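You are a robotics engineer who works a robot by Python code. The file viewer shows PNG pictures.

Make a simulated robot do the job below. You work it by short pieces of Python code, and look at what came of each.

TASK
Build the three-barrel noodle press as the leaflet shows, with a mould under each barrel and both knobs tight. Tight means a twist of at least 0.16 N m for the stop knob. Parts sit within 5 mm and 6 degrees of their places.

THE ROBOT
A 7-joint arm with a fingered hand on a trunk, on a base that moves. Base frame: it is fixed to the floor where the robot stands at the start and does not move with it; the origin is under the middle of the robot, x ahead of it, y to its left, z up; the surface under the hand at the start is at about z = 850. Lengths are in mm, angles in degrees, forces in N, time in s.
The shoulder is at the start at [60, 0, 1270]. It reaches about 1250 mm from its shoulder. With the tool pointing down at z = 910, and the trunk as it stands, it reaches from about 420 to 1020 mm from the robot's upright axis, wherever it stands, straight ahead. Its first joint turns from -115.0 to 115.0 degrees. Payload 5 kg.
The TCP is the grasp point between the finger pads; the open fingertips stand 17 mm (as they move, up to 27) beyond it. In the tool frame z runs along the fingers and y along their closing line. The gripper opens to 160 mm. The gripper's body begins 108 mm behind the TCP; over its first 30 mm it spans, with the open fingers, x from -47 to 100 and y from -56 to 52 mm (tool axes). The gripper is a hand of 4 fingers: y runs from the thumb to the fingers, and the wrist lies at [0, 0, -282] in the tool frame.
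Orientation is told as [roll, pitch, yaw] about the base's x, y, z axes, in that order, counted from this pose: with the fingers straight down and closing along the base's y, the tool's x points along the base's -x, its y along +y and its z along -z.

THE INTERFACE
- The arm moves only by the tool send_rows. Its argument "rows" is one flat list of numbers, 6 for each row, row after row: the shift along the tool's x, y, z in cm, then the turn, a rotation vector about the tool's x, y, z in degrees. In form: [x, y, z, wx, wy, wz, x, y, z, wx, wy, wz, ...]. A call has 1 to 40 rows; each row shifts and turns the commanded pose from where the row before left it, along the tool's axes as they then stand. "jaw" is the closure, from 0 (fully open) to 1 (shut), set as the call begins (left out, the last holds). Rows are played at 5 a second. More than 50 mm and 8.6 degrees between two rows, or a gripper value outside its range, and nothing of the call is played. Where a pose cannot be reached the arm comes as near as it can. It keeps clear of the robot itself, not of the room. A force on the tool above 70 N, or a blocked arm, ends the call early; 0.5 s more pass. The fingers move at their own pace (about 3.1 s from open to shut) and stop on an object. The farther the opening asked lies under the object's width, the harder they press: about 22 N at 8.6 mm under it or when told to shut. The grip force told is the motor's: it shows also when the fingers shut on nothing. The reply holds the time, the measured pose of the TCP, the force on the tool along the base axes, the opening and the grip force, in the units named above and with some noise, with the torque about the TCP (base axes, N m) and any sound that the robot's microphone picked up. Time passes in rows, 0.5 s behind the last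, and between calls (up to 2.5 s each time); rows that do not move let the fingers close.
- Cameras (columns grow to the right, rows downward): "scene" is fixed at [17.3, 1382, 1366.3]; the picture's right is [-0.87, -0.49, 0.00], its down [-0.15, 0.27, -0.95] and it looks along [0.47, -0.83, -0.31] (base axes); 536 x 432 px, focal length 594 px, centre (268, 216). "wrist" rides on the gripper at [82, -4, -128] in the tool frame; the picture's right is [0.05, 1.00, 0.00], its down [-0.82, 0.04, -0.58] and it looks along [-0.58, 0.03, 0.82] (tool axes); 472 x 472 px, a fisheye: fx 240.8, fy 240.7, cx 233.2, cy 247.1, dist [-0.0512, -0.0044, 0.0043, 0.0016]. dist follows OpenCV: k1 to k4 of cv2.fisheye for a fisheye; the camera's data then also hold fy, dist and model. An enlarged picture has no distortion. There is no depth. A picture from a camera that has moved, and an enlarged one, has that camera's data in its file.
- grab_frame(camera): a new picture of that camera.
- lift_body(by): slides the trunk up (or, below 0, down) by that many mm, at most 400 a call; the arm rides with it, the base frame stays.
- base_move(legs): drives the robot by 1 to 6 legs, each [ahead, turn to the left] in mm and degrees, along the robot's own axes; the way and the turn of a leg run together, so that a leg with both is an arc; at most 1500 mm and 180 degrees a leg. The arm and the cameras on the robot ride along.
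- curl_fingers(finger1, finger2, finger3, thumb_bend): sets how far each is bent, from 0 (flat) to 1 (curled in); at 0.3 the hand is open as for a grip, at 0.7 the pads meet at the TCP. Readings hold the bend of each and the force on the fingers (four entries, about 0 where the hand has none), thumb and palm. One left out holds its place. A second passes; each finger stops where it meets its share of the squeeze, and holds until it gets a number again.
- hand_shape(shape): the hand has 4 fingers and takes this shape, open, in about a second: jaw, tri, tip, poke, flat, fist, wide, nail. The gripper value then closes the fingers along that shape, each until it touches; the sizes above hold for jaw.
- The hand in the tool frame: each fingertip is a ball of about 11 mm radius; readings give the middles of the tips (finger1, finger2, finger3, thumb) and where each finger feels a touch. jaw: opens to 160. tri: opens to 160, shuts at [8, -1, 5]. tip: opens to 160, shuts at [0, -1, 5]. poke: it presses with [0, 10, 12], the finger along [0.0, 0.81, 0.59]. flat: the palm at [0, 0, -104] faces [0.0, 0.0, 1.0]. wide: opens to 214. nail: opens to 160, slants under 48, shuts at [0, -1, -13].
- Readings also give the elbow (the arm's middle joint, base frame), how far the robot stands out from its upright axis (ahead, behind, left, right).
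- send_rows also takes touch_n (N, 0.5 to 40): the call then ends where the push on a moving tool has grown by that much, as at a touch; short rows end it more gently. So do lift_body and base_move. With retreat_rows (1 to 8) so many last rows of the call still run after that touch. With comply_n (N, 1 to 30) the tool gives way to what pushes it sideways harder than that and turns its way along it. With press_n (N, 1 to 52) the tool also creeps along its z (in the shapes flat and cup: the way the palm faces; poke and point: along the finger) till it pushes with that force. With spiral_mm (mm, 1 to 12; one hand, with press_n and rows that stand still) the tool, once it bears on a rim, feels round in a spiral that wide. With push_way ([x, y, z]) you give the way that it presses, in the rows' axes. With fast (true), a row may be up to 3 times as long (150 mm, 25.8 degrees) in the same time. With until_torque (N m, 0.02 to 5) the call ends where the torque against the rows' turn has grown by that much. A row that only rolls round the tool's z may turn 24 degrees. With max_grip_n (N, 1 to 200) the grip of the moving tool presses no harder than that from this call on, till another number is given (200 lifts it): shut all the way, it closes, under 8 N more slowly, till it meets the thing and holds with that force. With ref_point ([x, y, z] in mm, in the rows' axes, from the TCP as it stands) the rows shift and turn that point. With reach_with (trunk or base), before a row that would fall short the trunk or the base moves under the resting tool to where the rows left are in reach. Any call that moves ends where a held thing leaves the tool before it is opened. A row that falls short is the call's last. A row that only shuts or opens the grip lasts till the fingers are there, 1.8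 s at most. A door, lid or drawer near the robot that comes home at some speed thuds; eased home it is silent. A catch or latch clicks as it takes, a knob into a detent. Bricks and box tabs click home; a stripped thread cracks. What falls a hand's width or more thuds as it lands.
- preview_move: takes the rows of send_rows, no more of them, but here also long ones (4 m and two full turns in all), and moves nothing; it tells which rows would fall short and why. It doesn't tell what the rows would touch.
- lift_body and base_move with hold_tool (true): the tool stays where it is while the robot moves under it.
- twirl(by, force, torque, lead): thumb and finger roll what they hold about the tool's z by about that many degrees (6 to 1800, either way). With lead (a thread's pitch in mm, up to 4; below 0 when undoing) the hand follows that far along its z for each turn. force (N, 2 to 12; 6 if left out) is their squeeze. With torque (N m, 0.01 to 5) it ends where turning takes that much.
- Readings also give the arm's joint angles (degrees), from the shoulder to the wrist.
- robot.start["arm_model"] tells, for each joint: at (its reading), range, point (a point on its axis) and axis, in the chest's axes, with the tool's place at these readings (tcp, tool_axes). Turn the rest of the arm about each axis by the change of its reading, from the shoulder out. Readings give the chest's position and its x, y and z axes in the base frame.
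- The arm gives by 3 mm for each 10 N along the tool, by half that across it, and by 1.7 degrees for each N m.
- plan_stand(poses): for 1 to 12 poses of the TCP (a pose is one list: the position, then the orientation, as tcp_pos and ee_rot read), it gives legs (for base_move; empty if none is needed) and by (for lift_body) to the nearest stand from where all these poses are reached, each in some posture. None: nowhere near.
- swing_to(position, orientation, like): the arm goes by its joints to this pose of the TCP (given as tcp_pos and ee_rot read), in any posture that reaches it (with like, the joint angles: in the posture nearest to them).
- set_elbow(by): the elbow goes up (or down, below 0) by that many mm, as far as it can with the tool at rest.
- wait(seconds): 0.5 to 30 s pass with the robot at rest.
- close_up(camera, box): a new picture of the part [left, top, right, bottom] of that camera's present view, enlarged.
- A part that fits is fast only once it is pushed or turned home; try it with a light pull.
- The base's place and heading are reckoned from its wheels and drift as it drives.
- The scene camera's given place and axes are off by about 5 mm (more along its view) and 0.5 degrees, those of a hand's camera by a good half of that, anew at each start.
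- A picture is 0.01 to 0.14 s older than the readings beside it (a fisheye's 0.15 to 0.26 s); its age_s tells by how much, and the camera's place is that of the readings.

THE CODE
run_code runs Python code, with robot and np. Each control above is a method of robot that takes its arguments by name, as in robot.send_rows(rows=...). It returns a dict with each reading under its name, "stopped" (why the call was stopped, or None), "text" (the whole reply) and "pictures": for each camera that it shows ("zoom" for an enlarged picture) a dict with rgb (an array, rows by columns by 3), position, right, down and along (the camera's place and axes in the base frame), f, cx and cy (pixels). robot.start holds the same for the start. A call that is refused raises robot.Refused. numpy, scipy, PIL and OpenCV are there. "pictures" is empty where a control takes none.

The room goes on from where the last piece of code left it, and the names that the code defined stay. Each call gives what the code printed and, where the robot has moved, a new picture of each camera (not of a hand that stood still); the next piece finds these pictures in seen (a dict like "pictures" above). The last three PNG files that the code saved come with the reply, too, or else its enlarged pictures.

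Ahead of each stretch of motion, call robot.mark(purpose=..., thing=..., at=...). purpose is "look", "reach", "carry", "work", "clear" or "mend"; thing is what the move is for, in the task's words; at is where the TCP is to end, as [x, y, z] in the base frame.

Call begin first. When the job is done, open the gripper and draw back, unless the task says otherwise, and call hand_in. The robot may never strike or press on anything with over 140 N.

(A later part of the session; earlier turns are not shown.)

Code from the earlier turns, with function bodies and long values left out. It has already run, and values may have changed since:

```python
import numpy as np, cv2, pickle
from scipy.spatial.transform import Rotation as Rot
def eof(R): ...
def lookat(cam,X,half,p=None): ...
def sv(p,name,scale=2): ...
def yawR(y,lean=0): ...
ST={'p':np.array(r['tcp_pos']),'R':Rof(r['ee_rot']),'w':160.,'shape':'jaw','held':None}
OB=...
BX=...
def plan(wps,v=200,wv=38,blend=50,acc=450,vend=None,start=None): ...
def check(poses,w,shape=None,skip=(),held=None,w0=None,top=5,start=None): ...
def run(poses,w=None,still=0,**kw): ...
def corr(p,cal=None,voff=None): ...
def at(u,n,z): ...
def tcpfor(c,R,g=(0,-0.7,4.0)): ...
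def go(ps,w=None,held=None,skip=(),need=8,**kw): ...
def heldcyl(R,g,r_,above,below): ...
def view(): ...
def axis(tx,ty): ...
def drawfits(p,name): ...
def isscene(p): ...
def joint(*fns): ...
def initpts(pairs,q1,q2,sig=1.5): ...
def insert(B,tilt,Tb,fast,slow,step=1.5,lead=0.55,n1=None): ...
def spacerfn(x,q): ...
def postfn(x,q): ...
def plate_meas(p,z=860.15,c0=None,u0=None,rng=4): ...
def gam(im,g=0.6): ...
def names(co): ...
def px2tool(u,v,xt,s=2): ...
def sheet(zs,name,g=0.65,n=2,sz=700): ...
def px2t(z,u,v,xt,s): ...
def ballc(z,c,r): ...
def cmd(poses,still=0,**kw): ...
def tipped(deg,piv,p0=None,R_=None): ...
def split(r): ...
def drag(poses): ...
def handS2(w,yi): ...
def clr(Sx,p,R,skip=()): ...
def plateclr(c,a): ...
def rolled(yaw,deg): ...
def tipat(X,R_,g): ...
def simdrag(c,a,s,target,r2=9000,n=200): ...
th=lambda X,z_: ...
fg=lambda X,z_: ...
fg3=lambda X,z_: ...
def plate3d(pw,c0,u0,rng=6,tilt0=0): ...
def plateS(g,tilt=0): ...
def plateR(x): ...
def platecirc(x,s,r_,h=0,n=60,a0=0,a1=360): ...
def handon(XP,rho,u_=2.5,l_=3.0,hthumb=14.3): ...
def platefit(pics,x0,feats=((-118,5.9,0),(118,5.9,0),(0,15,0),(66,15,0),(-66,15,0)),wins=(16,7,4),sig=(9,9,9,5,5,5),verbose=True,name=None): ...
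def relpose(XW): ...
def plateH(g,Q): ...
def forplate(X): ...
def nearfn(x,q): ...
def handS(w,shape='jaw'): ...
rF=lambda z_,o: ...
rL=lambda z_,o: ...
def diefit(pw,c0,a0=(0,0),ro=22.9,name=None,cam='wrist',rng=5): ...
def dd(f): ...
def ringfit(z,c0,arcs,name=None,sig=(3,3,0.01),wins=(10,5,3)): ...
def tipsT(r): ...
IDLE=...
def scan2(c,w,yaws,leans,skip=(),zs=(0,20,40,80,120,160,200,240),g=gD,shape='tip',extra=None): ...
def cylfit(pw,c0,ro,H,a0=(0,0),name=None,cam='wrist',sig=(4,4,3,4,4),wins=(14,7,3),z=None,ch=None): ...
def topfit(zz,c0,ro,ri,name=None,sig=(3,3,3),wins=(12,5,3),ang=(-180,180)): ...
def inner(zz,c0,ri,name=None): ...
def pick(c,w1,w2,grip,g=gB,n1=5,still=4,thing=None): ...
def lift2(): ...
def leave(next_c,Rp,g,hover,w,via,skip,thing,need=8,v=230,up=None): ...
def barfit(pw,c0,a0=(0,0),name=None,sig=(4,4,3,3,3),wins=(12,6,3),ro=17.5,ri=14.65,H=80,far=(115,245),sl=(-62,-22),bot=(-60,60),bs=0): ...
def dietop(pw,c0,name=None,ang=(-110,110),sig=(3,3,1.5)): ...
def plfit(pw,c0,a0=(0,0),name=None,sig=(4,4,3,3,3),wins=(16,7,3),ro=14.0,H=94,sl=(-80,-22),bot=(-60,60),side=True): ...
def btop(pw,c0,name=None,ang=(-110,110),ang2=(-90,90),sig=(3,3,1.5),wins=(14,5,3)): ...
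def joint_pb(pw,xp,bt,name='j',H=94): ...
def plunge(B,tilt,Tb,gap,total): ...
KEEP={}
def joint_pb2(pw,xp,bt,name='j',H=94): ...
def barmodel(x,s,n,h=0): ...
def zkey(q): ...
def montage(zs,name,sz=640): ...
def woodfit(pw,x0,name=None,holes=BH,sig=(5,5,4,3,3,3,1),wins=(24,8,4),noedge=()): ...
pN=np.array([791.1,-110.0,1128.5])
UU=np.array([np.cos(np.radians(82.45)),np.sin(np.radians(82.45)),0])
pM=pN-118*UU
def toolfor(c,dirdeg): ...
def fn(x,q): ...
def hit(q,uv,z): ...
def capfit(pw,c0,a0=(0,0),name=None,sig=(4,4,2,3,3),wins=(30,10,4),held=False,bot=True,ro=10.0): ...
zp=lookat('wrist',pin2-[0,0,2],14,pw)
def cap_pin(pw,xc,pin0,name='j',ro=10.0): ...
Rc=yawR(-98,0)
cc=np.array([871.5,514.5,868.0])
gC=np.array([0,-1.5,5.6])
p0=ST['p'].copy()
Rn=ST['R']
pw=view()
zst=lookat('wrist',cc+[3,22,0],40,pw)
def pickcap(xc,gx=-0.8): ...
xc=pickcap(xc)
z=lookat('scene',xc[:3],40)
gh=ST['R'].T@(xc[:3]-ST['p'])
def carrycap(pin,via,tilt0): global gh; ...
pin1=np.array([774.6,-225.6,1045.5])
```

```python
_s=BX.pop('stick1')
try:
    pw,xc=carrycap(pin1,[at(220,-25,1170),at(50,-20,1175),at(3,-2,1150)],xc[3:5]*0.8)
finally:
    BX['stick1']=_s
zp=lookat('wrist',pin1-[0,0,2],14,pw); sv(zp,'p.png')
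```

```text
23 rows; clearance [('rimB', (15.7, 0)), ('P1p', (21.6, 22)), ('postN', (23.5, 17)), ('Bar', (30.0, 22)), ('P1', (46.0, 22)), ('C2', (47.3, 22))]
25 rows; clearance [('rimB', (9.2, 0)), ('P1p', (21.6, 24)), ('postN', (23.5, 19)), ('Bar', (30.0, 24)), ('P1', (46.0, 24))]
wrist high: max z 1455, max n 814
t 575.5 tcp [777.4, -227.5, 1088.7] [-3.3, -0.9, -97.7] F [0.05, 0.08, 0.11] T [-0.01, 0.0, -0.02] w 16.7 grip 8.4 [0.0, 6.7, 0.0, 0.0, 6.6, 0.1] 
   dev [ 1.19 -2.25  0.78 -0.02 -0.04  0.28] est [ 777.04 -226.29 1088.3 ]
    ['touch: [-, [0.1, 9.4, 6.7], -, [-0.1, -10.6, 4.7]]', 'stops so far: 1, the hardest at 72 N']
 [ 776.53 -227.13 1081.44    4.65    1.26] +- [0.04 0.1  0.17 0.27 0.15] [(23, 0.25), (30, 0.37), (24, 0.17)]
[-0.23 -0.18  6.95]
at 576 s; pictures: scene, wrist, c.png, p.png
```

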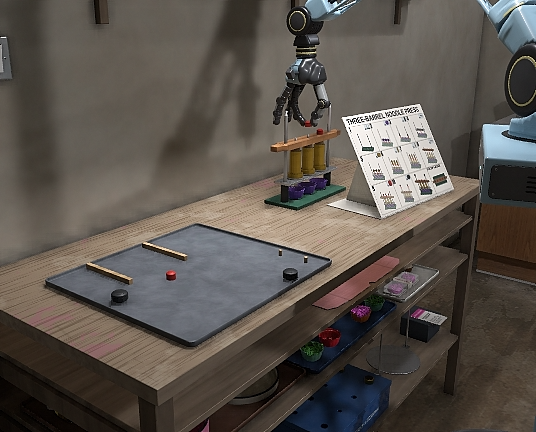

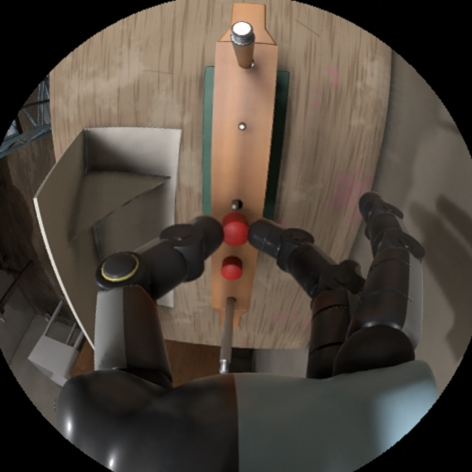

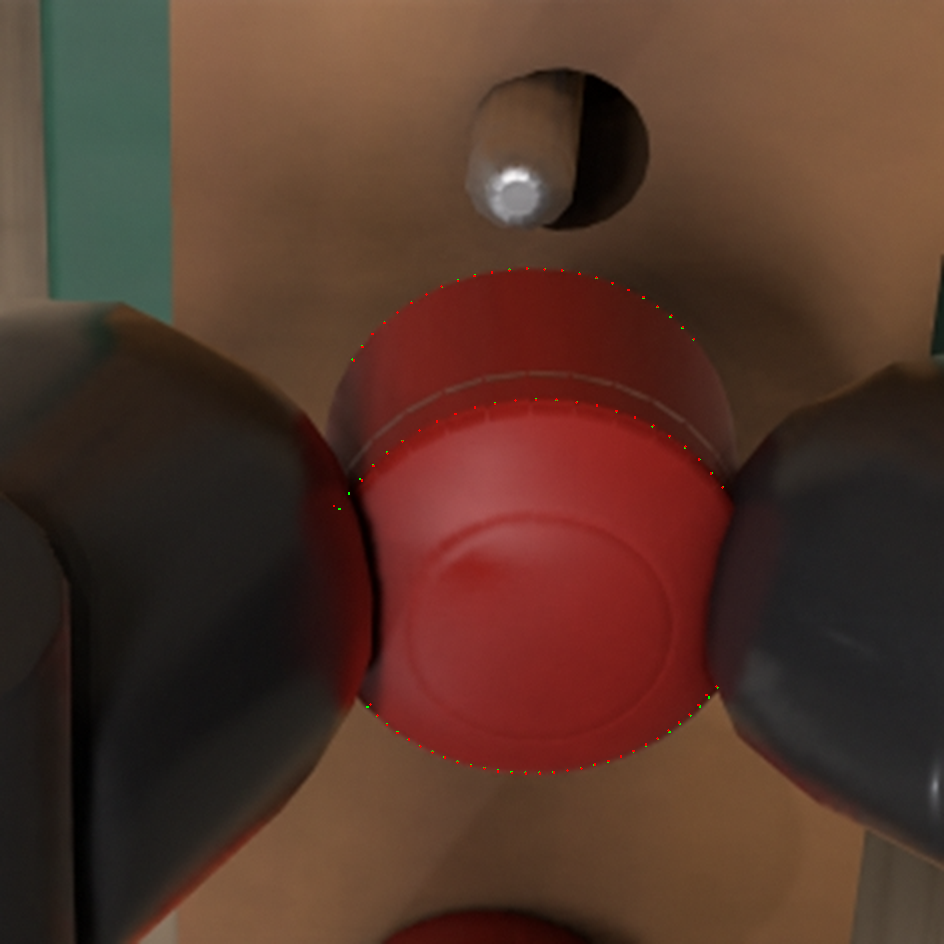

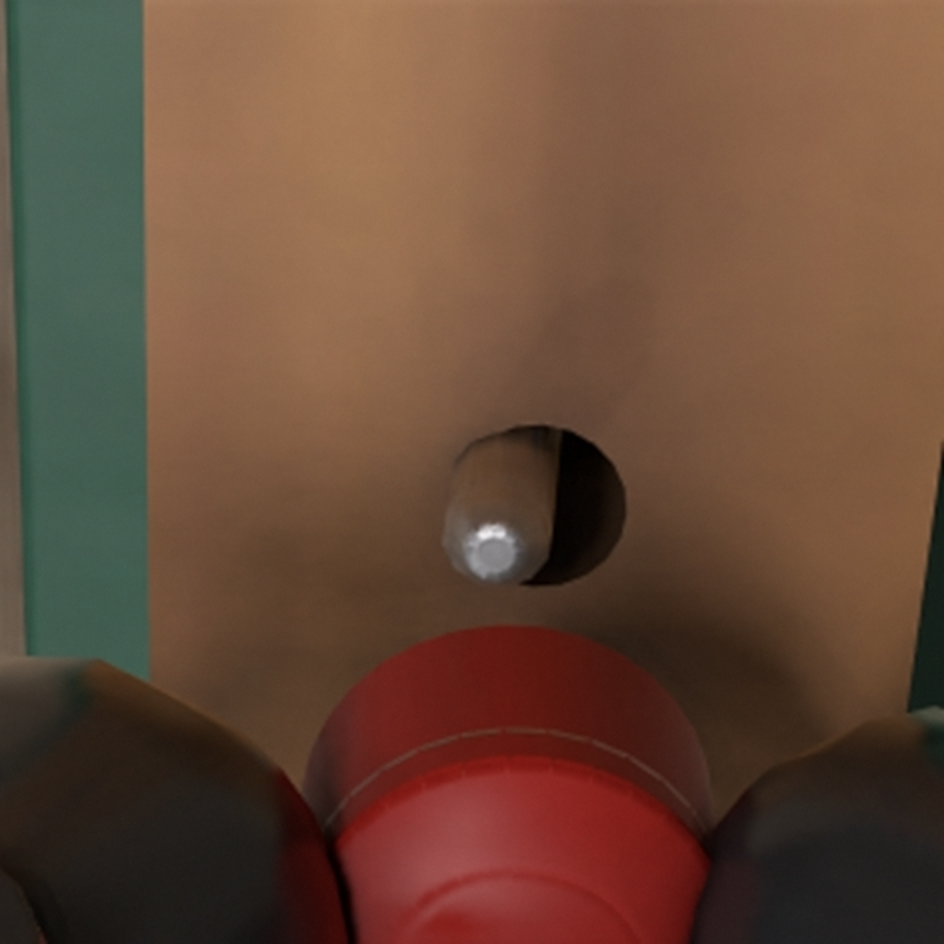

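```python
pin0=hit(corr(zp),(246,275.5),1045.3); print(pin0)
xj,B=cap_pin(pw,xc,pin0)
```

```text
[ 773.74 -224.92 1045.3 ]
 [ 776.55 -227.13 1081.45    4.82    1.24  773.81 -225.52 1044.23   -0.87   -1.57    1.21] +- [0.04 0.1  0.16 0.23 0.14 0.03 0.11 0.19 0.07 0.16 0.04] [(24, 0.25), (30, 0.28), (24, 0.17), (17, 0.63), (7, 0.8), (8, 0.15), (24, 0.21), (8, 0.22), (8, 0.36), (8, 0.08), (6, 0.21)]
cap bottom [ 775.45 -227.41 1068.5 ] pin [ 773.81 -225.52 1044.23] need [ -1.64   1.89 -24.27]
at 576 s; pictures: t_.png, j.png
```

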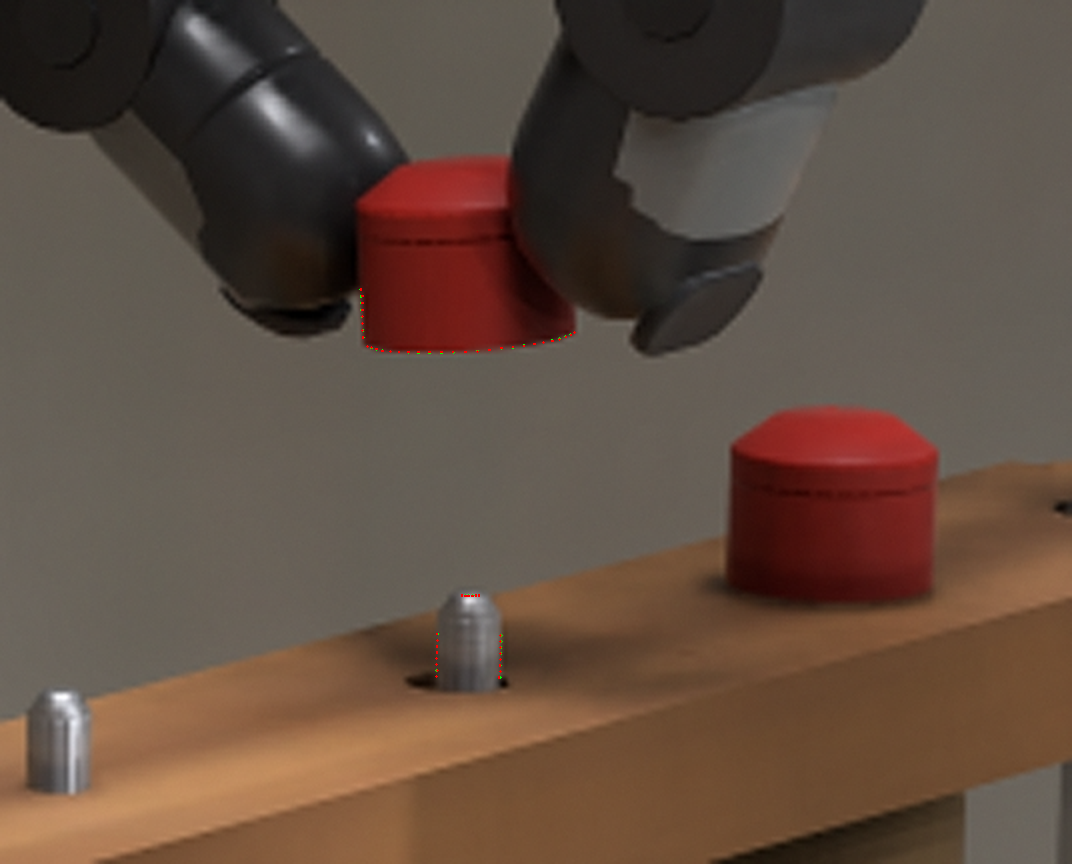

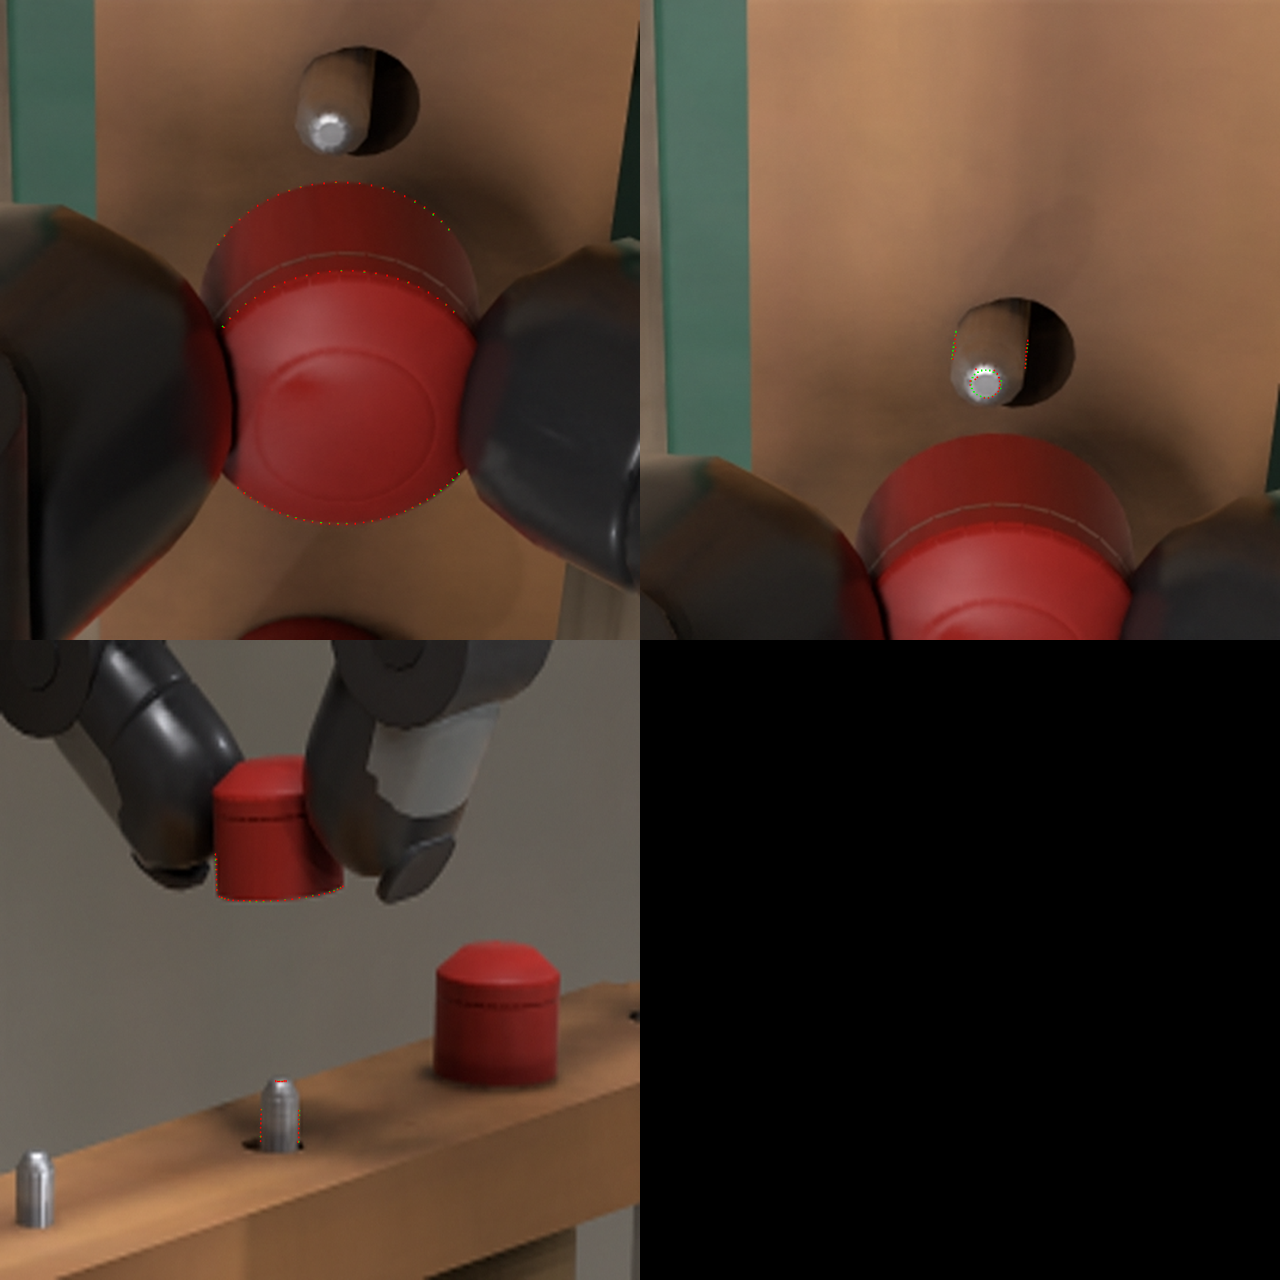

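```python
ps=insert(B,xj[3:5]*0.95,xj[5:7]+[0,0.0],21,13,step=1.0,n1=6,lead=0.6)
r=run(ps,touch_n=4); print(r['stopped'])
pw=view(); xc=capfit(pw,ST['p']+ST['R']@gh,name='c.png',sig=(4,4,2,5,5),held=True,wins=(16,8,4))
print(ST['R'].T@(xc[:3]-ST['p']))
z0=lookat('scene',pin1+[0,0,-10],36); sv(z0,'s.png',2)
```

```text
t 579.6 tcp [774.1, -225.3, 1056.6] [0.9, 1.1, -98.0] F [-0.3, 0.8, 3.9] T [0.01, -0.01, 0.01] w 15.9 grip 7.7 [0.1, 7.4, 0.0, 0.0, 7.4, 0.0] 
   dev [ 0.19  0.09  2.16  0.25  0.16 -0.21] est [ 773.93 -225.34 1055.09]
    ['touch: [-, [-0.3, 10.3, 6.2], -, [-0.3, -10.0, 4.2]]', 'heard: snap', 'stops so far: 1, the hardest at 72 N']
None
 [ 774.05 -225.43 1048.93   -0.05    1.04] +- [0.03 0.09 0.16 0.25 0.15] [(22, 0.15), (30, 0.18), (24, 0.16)]
[-0.26 -0.15  6.5 ]
at 580 s; pictures: scene, wrist, c.png, s.png
```

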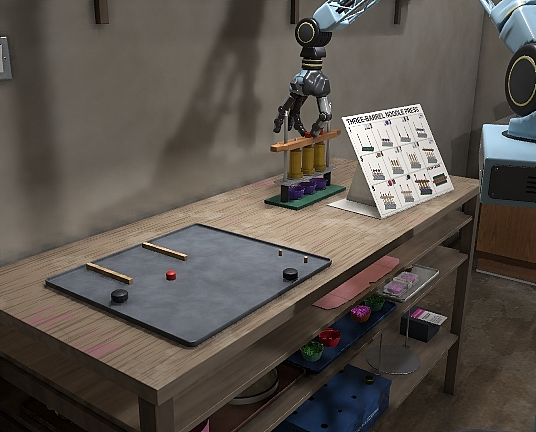

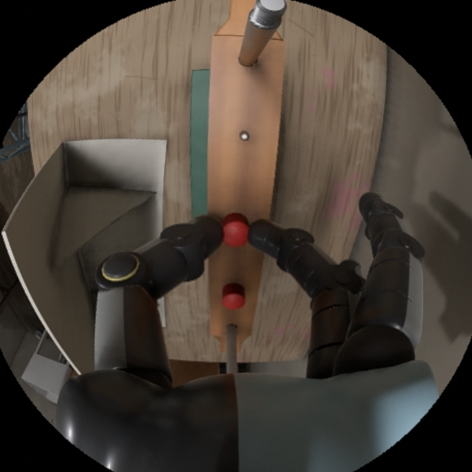

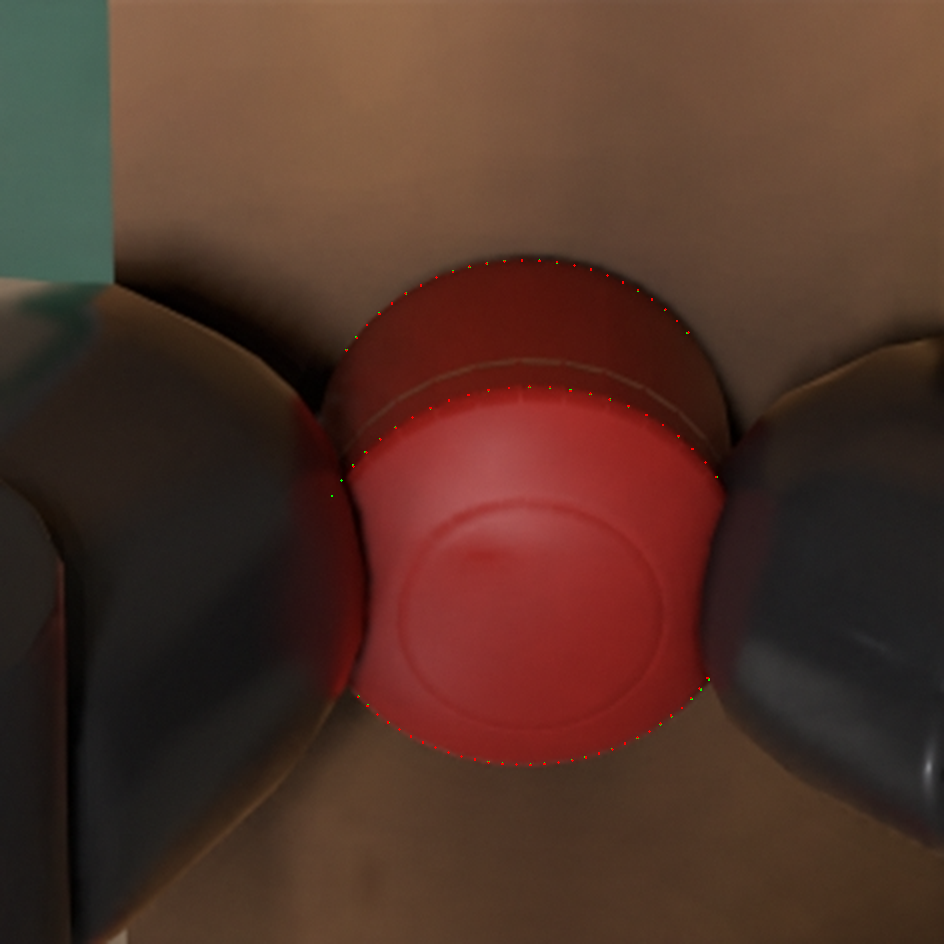

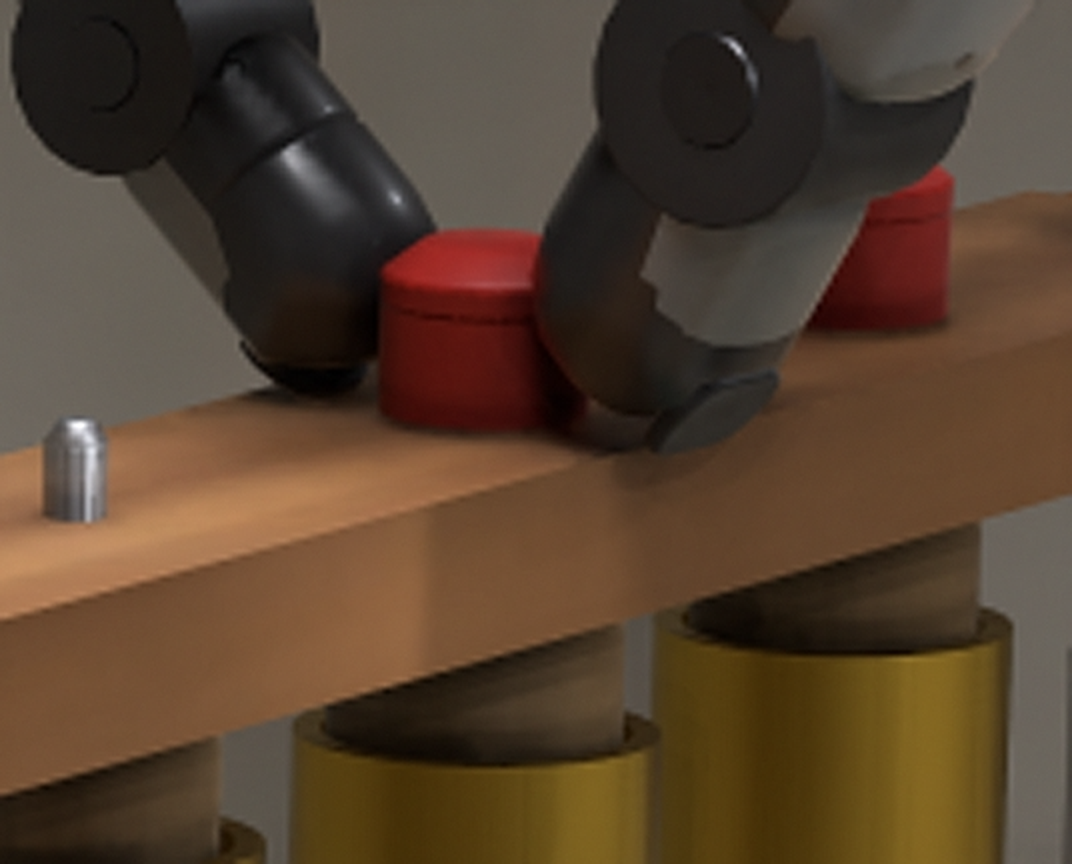

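```python
p0=ST['p'].copy()
robot.mark(purpose='work',thing='cap',at=p0.tolist())
r=run([(p0+[0,0,1.8],ST['R']),(p0+[0,0,3.6],ST['R'])],still=3)
z=lookat('scene',pin1+[0,0,-10],36); sheet([z0,z],'s.png',g=0.9)
```

```text
t 580.6 tcp [775.5, -225.2, 1057.1] [0.8, 1.1, -98.0] F [-0.23, -0.22, -1.86] T [0.01, 0.04, -0.02] w 16.1 grip 8.0 [0.0, 6.3, 0.0, 0.1, 6.1, 0.0] 
   dev [ 1.4   0.08 -1.93  0.17  0.21 -0.13] est [ 774.37 -225.26 1058.64]
    ['touch: [-, [0.4, 10.0, 5.9], -, [0.0, -9.6, 5.8]]', 'stops so far: 1, the hardest at 72 N']
at 581 s; pictures: scene, wrist, s.png
```

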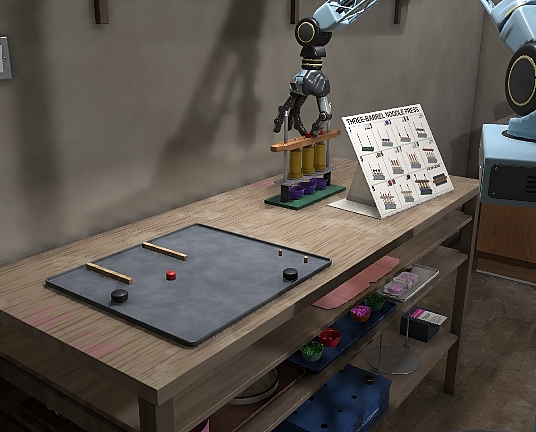

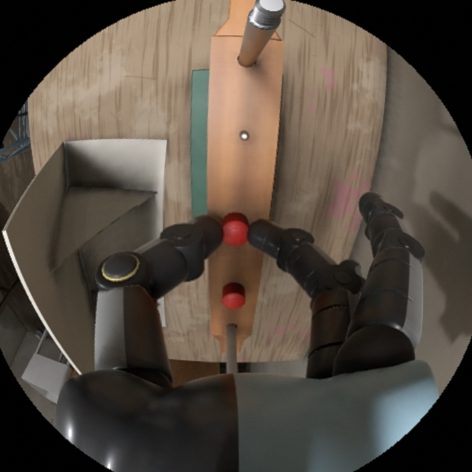

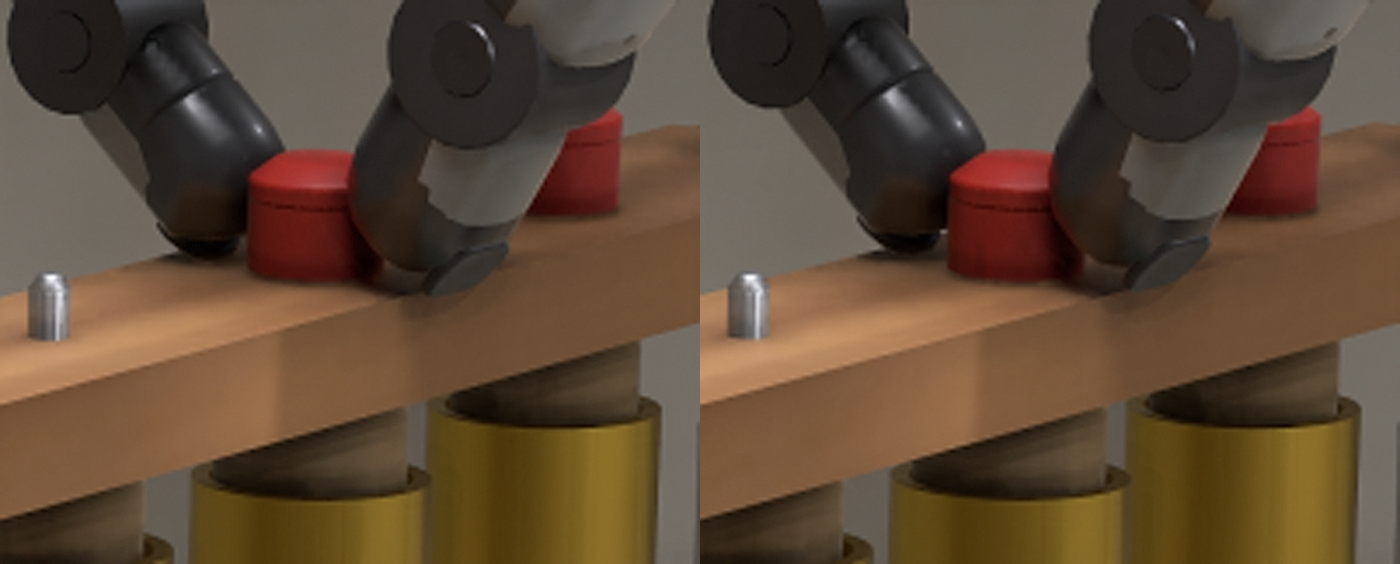

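```python
OB['C1']=(774.3,-225.4,10,1037,1053)
Rc=yawR(-101,0); cc=np.array([750.3,480.5,868.0]); OB['c1']=(750.3,480.5,10,854,871)
p0=ST['p'].copy(); Rn=ST['R']
r=leave(cc,Rc,gC,26,33,[(p0+[0,0,50],Rn),(at(10,-20,1170),Rc),(at(200,-35,1165),Rc)],('Bar','C1','P1p'),'cap')
pw=view(); xc=capfit(pw,cc-[0,0,1.5],name='c.png',sig=(4,4,2,.2,.2))
KEEP['k2b']=lookat('wrist',[770,614,865],28,pw)
```

```text
25 rows; clearance [('c1', (18.2, 24)), ('postN', (19.1, 7)), ('P1', (21.6, 0)), ('B1', (34.0, 0)), ('stick1', (40.1, 24))]
wrist high: max z 1450, max n 786
t 587.8 tcp [752.4, 478.7, 897.9] [0.0, 0.1, -100.8] F [0.49, 0.16, -0.22] T [-0.03, 0.03, 0.02] w 33.2 grip 0.2 [0.1, 0.0, 0.1, 0.0, 0.0, 0.1] 
   dev [ 0.63 -1.51 -1.7   0.1  -0.02  0.2 ] est [751.99 479.51 898.74]
    ['stops so far: 1, the hardest at 72 N']
 [749.47 479.23 866.69   0.04   0.05] +- [0.03 0.1  0.2  0.16 0.14] [(24, 0.28), (30, 0.08), (24, 0.15)]
at 588 s; pictures: scene, wrist, c.png
```

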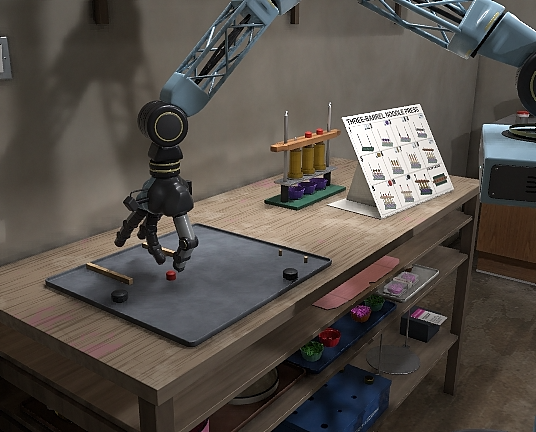

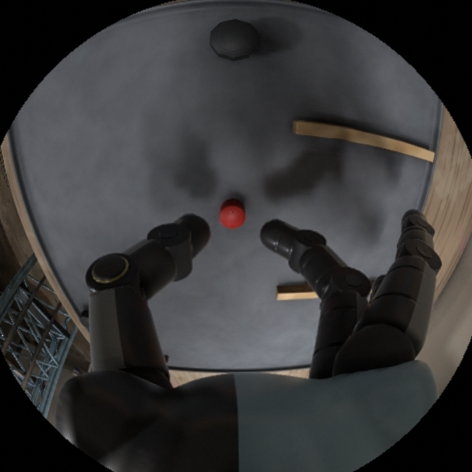

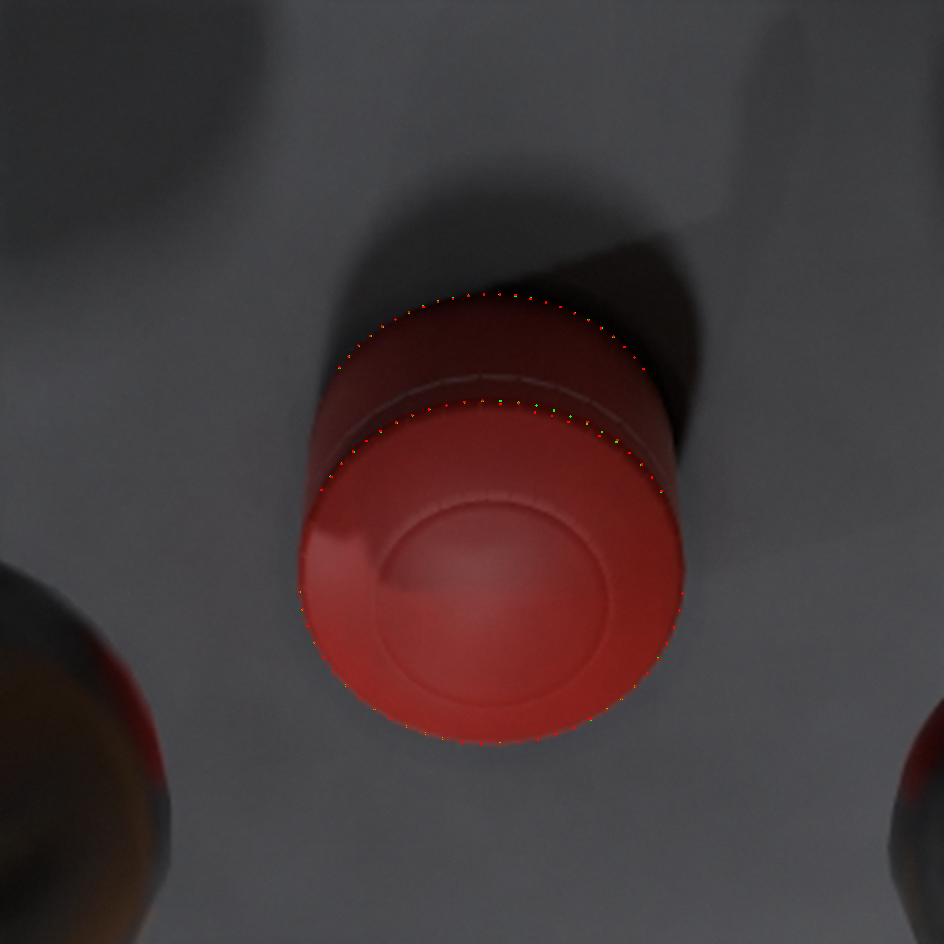

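```python
xc=pickcap(xc-np.array([0,0,0.3,0,0]))
OB.pop('c1',None)
gh=ST['R'].T@(xc[:3]-ST['p'])
```

```text
[ -0.71  -0.11 -25.49]
t 590.3 tcp [750.7, 480.4, 872.9] [0.0, 0.1, -100.8] F [-0.3, 0.4, 0.8] T [-0.04, 0.02, -0.02] w 33.4 grip 0.0 [0.0, 0.4, 0.1, 0.1, 0.1, 0.1] STOP: stopped in row 8: the force on the tool changed by as much as was asked; the commanded pos
   dev [-0.49  0.69 -0.39  0.08  0.01  0.08] est [751.01 479.94 872.89]
    ['touch: [-, [1.1, 24.2, 18.9], -, -]', 'stops so far: 1, the hardest at 72 N']
t 591.8 tcp [750.7, 480.4, 872.8] [0.0, 0.1, -100.8] F [-0.15, -0.13, 0.79] T [0.02, 0.03, 0.02] w 18.2 grip 3.3 [0.1, 2.8, 0.1, 0.1, 3.0, 0.1] 
   dev [-0.31  0.46 -0.09  0.06  0.01  0.06] est [750.99 479.96 872.88]
    ['touch: [-, [-1.4, 9.1, 6.4], -, [-1.3, -12.0, 7.0]]', 'stops so far: 1, the hardest at 72 N']
 [749.63 478.51 866.73  -1.56   0.16] +- [0.03 0.09 0.15 0.27 0.17] [(22, 0.5), (30, 0.1), (24, 0.12)]
[-2.04 -0.95  6.62] [[30.2, 110.0, -3.9], [-0.3, 17.2, 6.2], [-30.1, 109.0, -3.3], [0.0, -20.9, 3.8]]
at 592 s; pictures: scene, wrist, c.png
```

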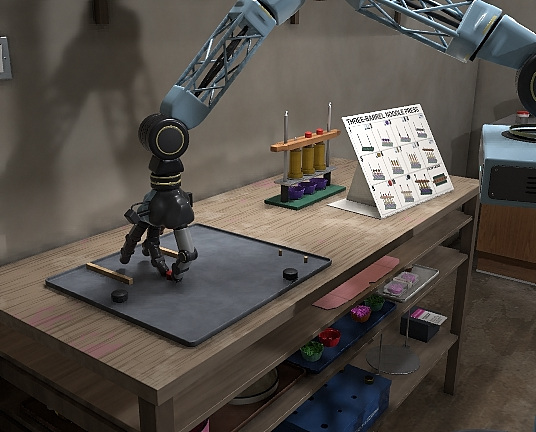

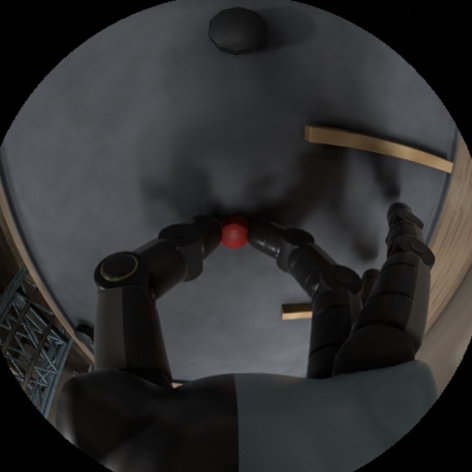

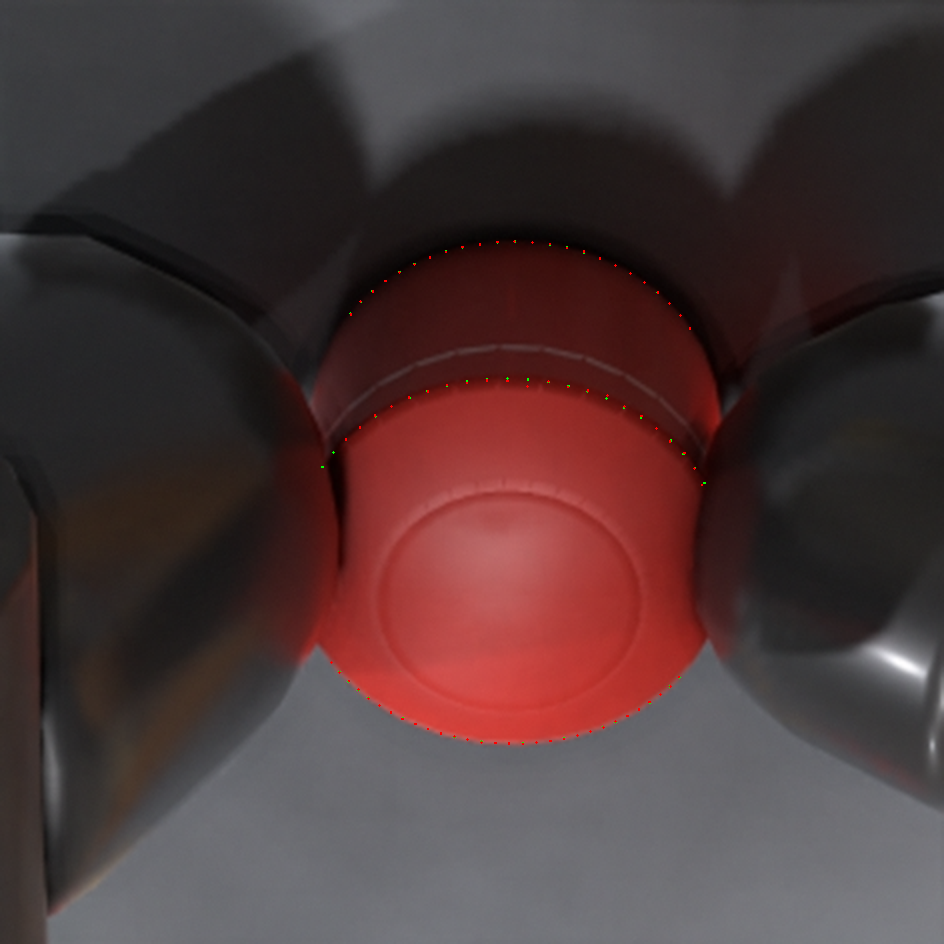

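```python
p0=ST['p'].copy()
robot.mark(purpose='carry',thing='cap',at=(pM+66*UU+[0,0,1056-1128.5]).tolist())
r=run([(p0+[0,0,k],ST['R']) for k in(0,1.5,4,8,12)],still=1)
pw=view(); xc=capfit(pw,ST['p']+ST['R']@gh,name='c.png',sig=(4,4,2,5,5),held=True,wins=(24,8,4))
print(ST['R'].T@(xc[:3]-ST['p']),r['fingertips'])
```

```text
t 593.5 tcp [751.1, 480.4, 884.3] [0.0, 0.1, -100.8] F [-0.8, -0.3, -0.3] T [0.01, 0.03, -0.02] w 17.6 grip 3.5 [0.1, 2.7, 0.0, 0.1, 2.6, 0.0] 
   dev [ 0.16  0.07 -1.05  0.07  0.01  0.04] est [750.97 480.35 885.  ]
    ['touch: [-, [-1.3, 9.4, 5.8], -, [-2.4, -10.3, 6.0]]', 'stops so far: 1, the hardest at 72 N']
 [750.2  478.75 878.19  -0.25   0.07] +- [0.03 0.1  0.15 0.27 0.2 ] [(16, 0.23), (30, 0.11), (24, 0.1)]
[-1.9  -0.64  6.67] [[30.4, 107.0, -2.2], [-0.3, 17.2, 6.2], [-30.1, 107.8, -2.2], [0.0, -20.9, 3.8]]
at 593 s; pictures: scene, wrist, c.png
```

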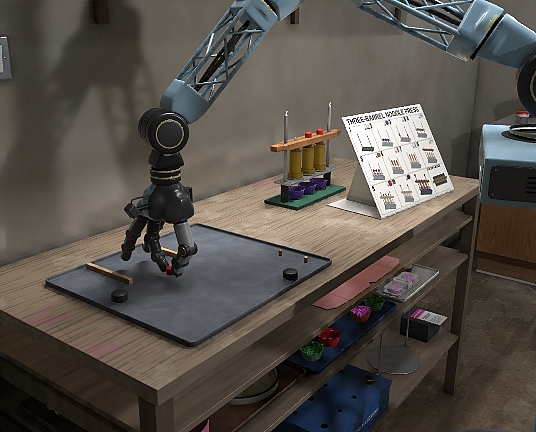

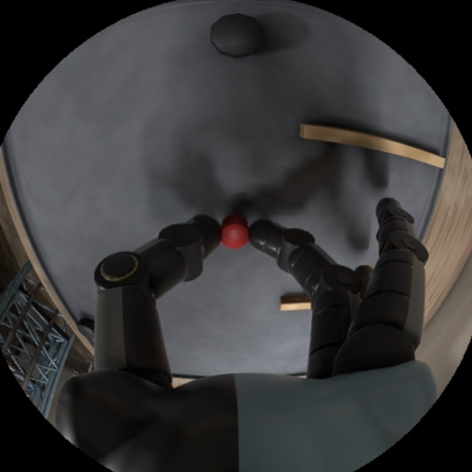

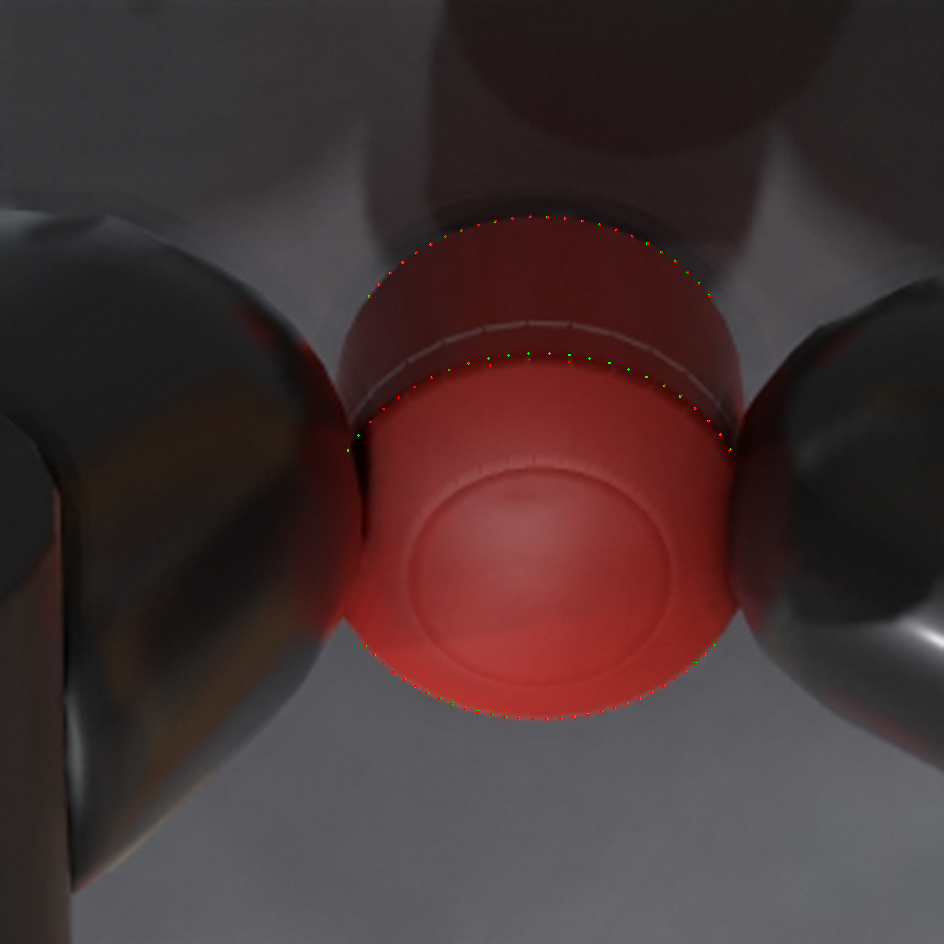

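```python
gh=ST['R'].T@(xc[:3]-ST['p'])
pin0n=np.array([784.3,-160.8,1045.0]); Rq=yawR(-98,0)
ph=tcpfor(pin0n+[0,0,23+13],Rq,gh)
held=np.vstack([heldcyl(ST['R'],gh,10,3,13),IDLE])
p0=ST['p'].copy()
wps=[(p0+[0,0,45],ST['R']),(at(230,-25,1170),Rq),(at(95,-12,1178),Rq),(at(63,-2,1150),Rq),(ph,Rq)]
ps=plan(wps,v=210,blend=40,acc=380)
r=go(ps,held=held,need=9,still=6)
pw=view(); xc=capfit(pw,ST['p']+ST['R']@gh,name='c.png',sig=(4,4,2,5,5),held=True,wins=(16,8,4))
gh=ST['R'].T@(xc[:3]-ST['p']); print(gh)
zp=lookat('wrist',pin0n-[0,0,2],14,pw); sv(zp,'p.png')
```

```text
22 rows; clearance [('P0p', (21.8, 21)), ('postN', (22.5, 18)), ('Bar', (30.0, 21)), ('stick1', (32.5, 0)), ('stick0', (40.4, 0))]
wrist high: max z 1458, max n 798
t 599.1 tcp [783.6, -158.6, 1088.1] [-0.1, 0.0, -97.9] F [0.0, 0.01, -0.24] T [0.0, -0.03, -0.01] w 16.5 grip 3.8 [0.0, 2.7, 0.0, 0.0, 2.7, 0.0] 
   dev [-1.6   0.41  0.43  0.01  0.1   0.1 ] est [ 784.46 -158.82 1087.89]
    ['touch: [-, [-1.1, 9.6, 5.7], -, [-2.4, -11.3, 5.7]]', 'stops so far: 1, the hardest at 72 N']
 [ 783.06 -160.37 1080.22   -1.03    0.84] +- [0.03 0.1  0.17 0.26 0.15] [(23, 0.19), (30, 0.32), (22, 0.12)]
[-2.21 -0.89  7.5 ]
at 599 s; pictures: scene, wrist, c.png, p.png
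```

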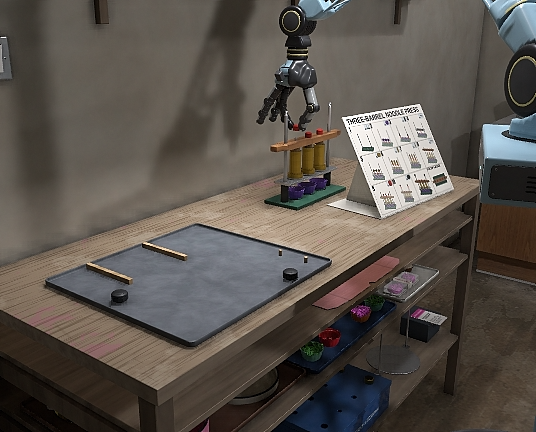

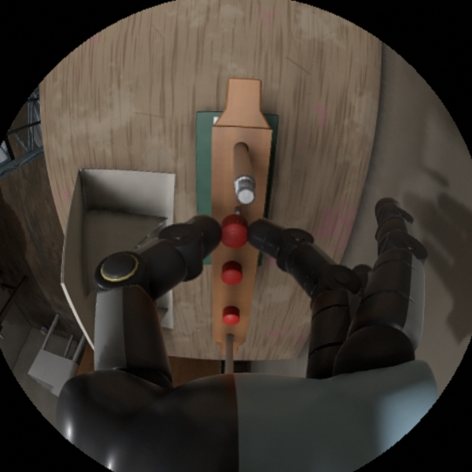

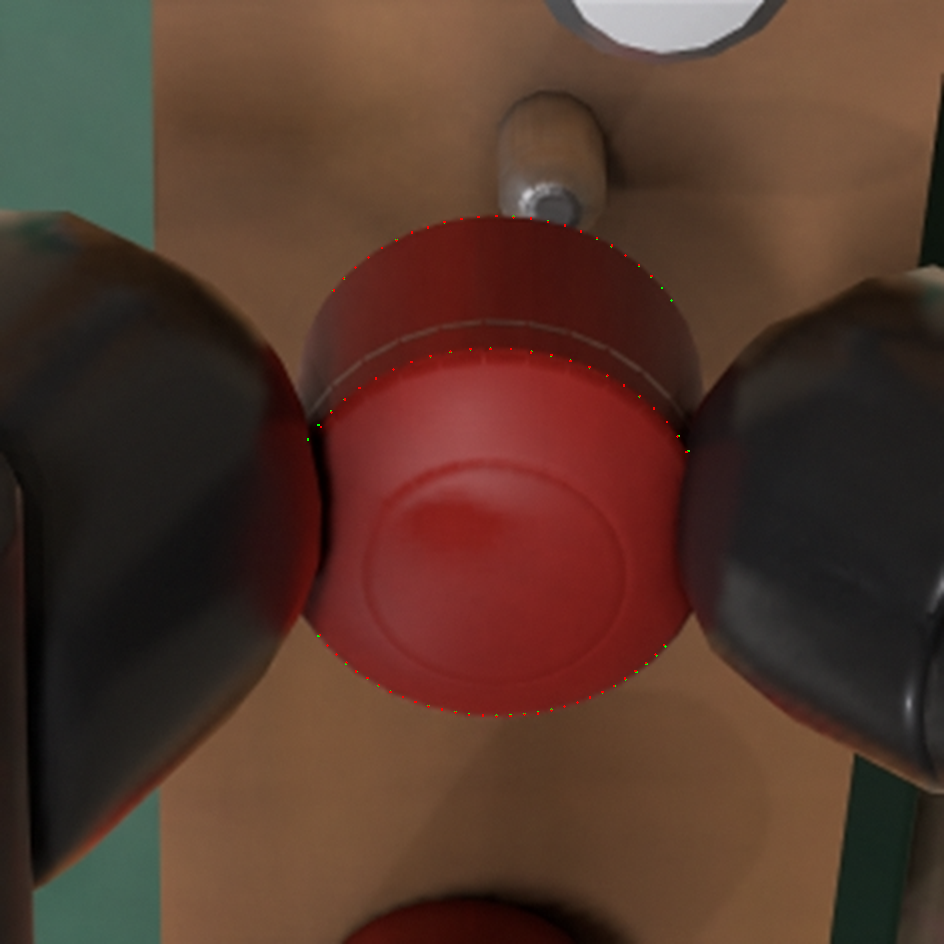

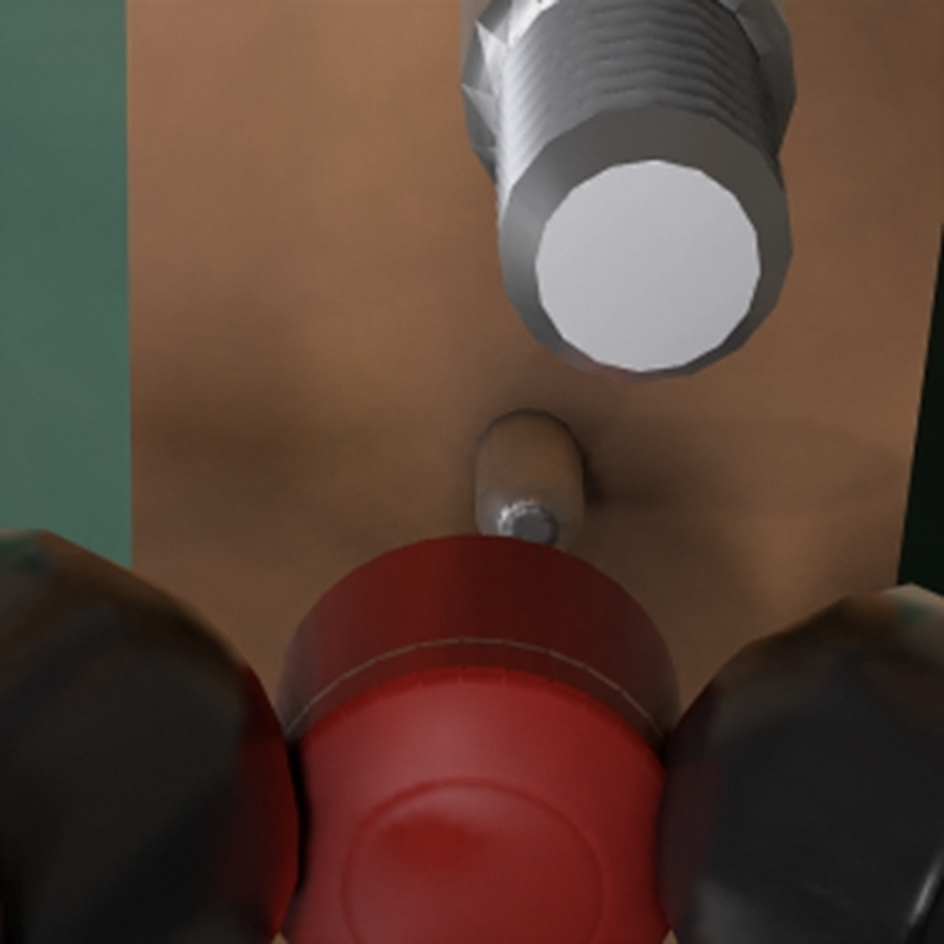

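```python
pin0=hit(corr(zp),(265,263),1044.8); print(pin0)
KEEP['thread']=lookat('wrist',pN-[0,0,6],9,pw)
KEEP['threadS']=lookat('scene',pN-[0,0,6],12)
xj,B=cap_pin(pw,xc,pin0)
```

```text
[ 786.15 -161.94 1044.8 ]
 [ 783.06 -160.39 1080.2    -0.93    0.87  786.22 -161.99 1044.91    0.18   -0.7     0.98] +- [0.03 0.1  0.17 0.23 0.14 0.03 0.12 0.2  0.07 0.16 0.03] [(24, 0.15), (30, 0.32), (22, 0.16), (21, 0.77), (8, 0.23), (8, 0.5), (24, 0.26), (8, 0.41), (8, 0.5), (8, 0.51), (5, 0.09)]
cap bottom [ 783.27 -160.59 1067.2 ] pin [ 786.22 -161.99 1044.91] need [  2.94  -1.41 -22.29]
at 599 s; pictures: t_.png, j.png
```

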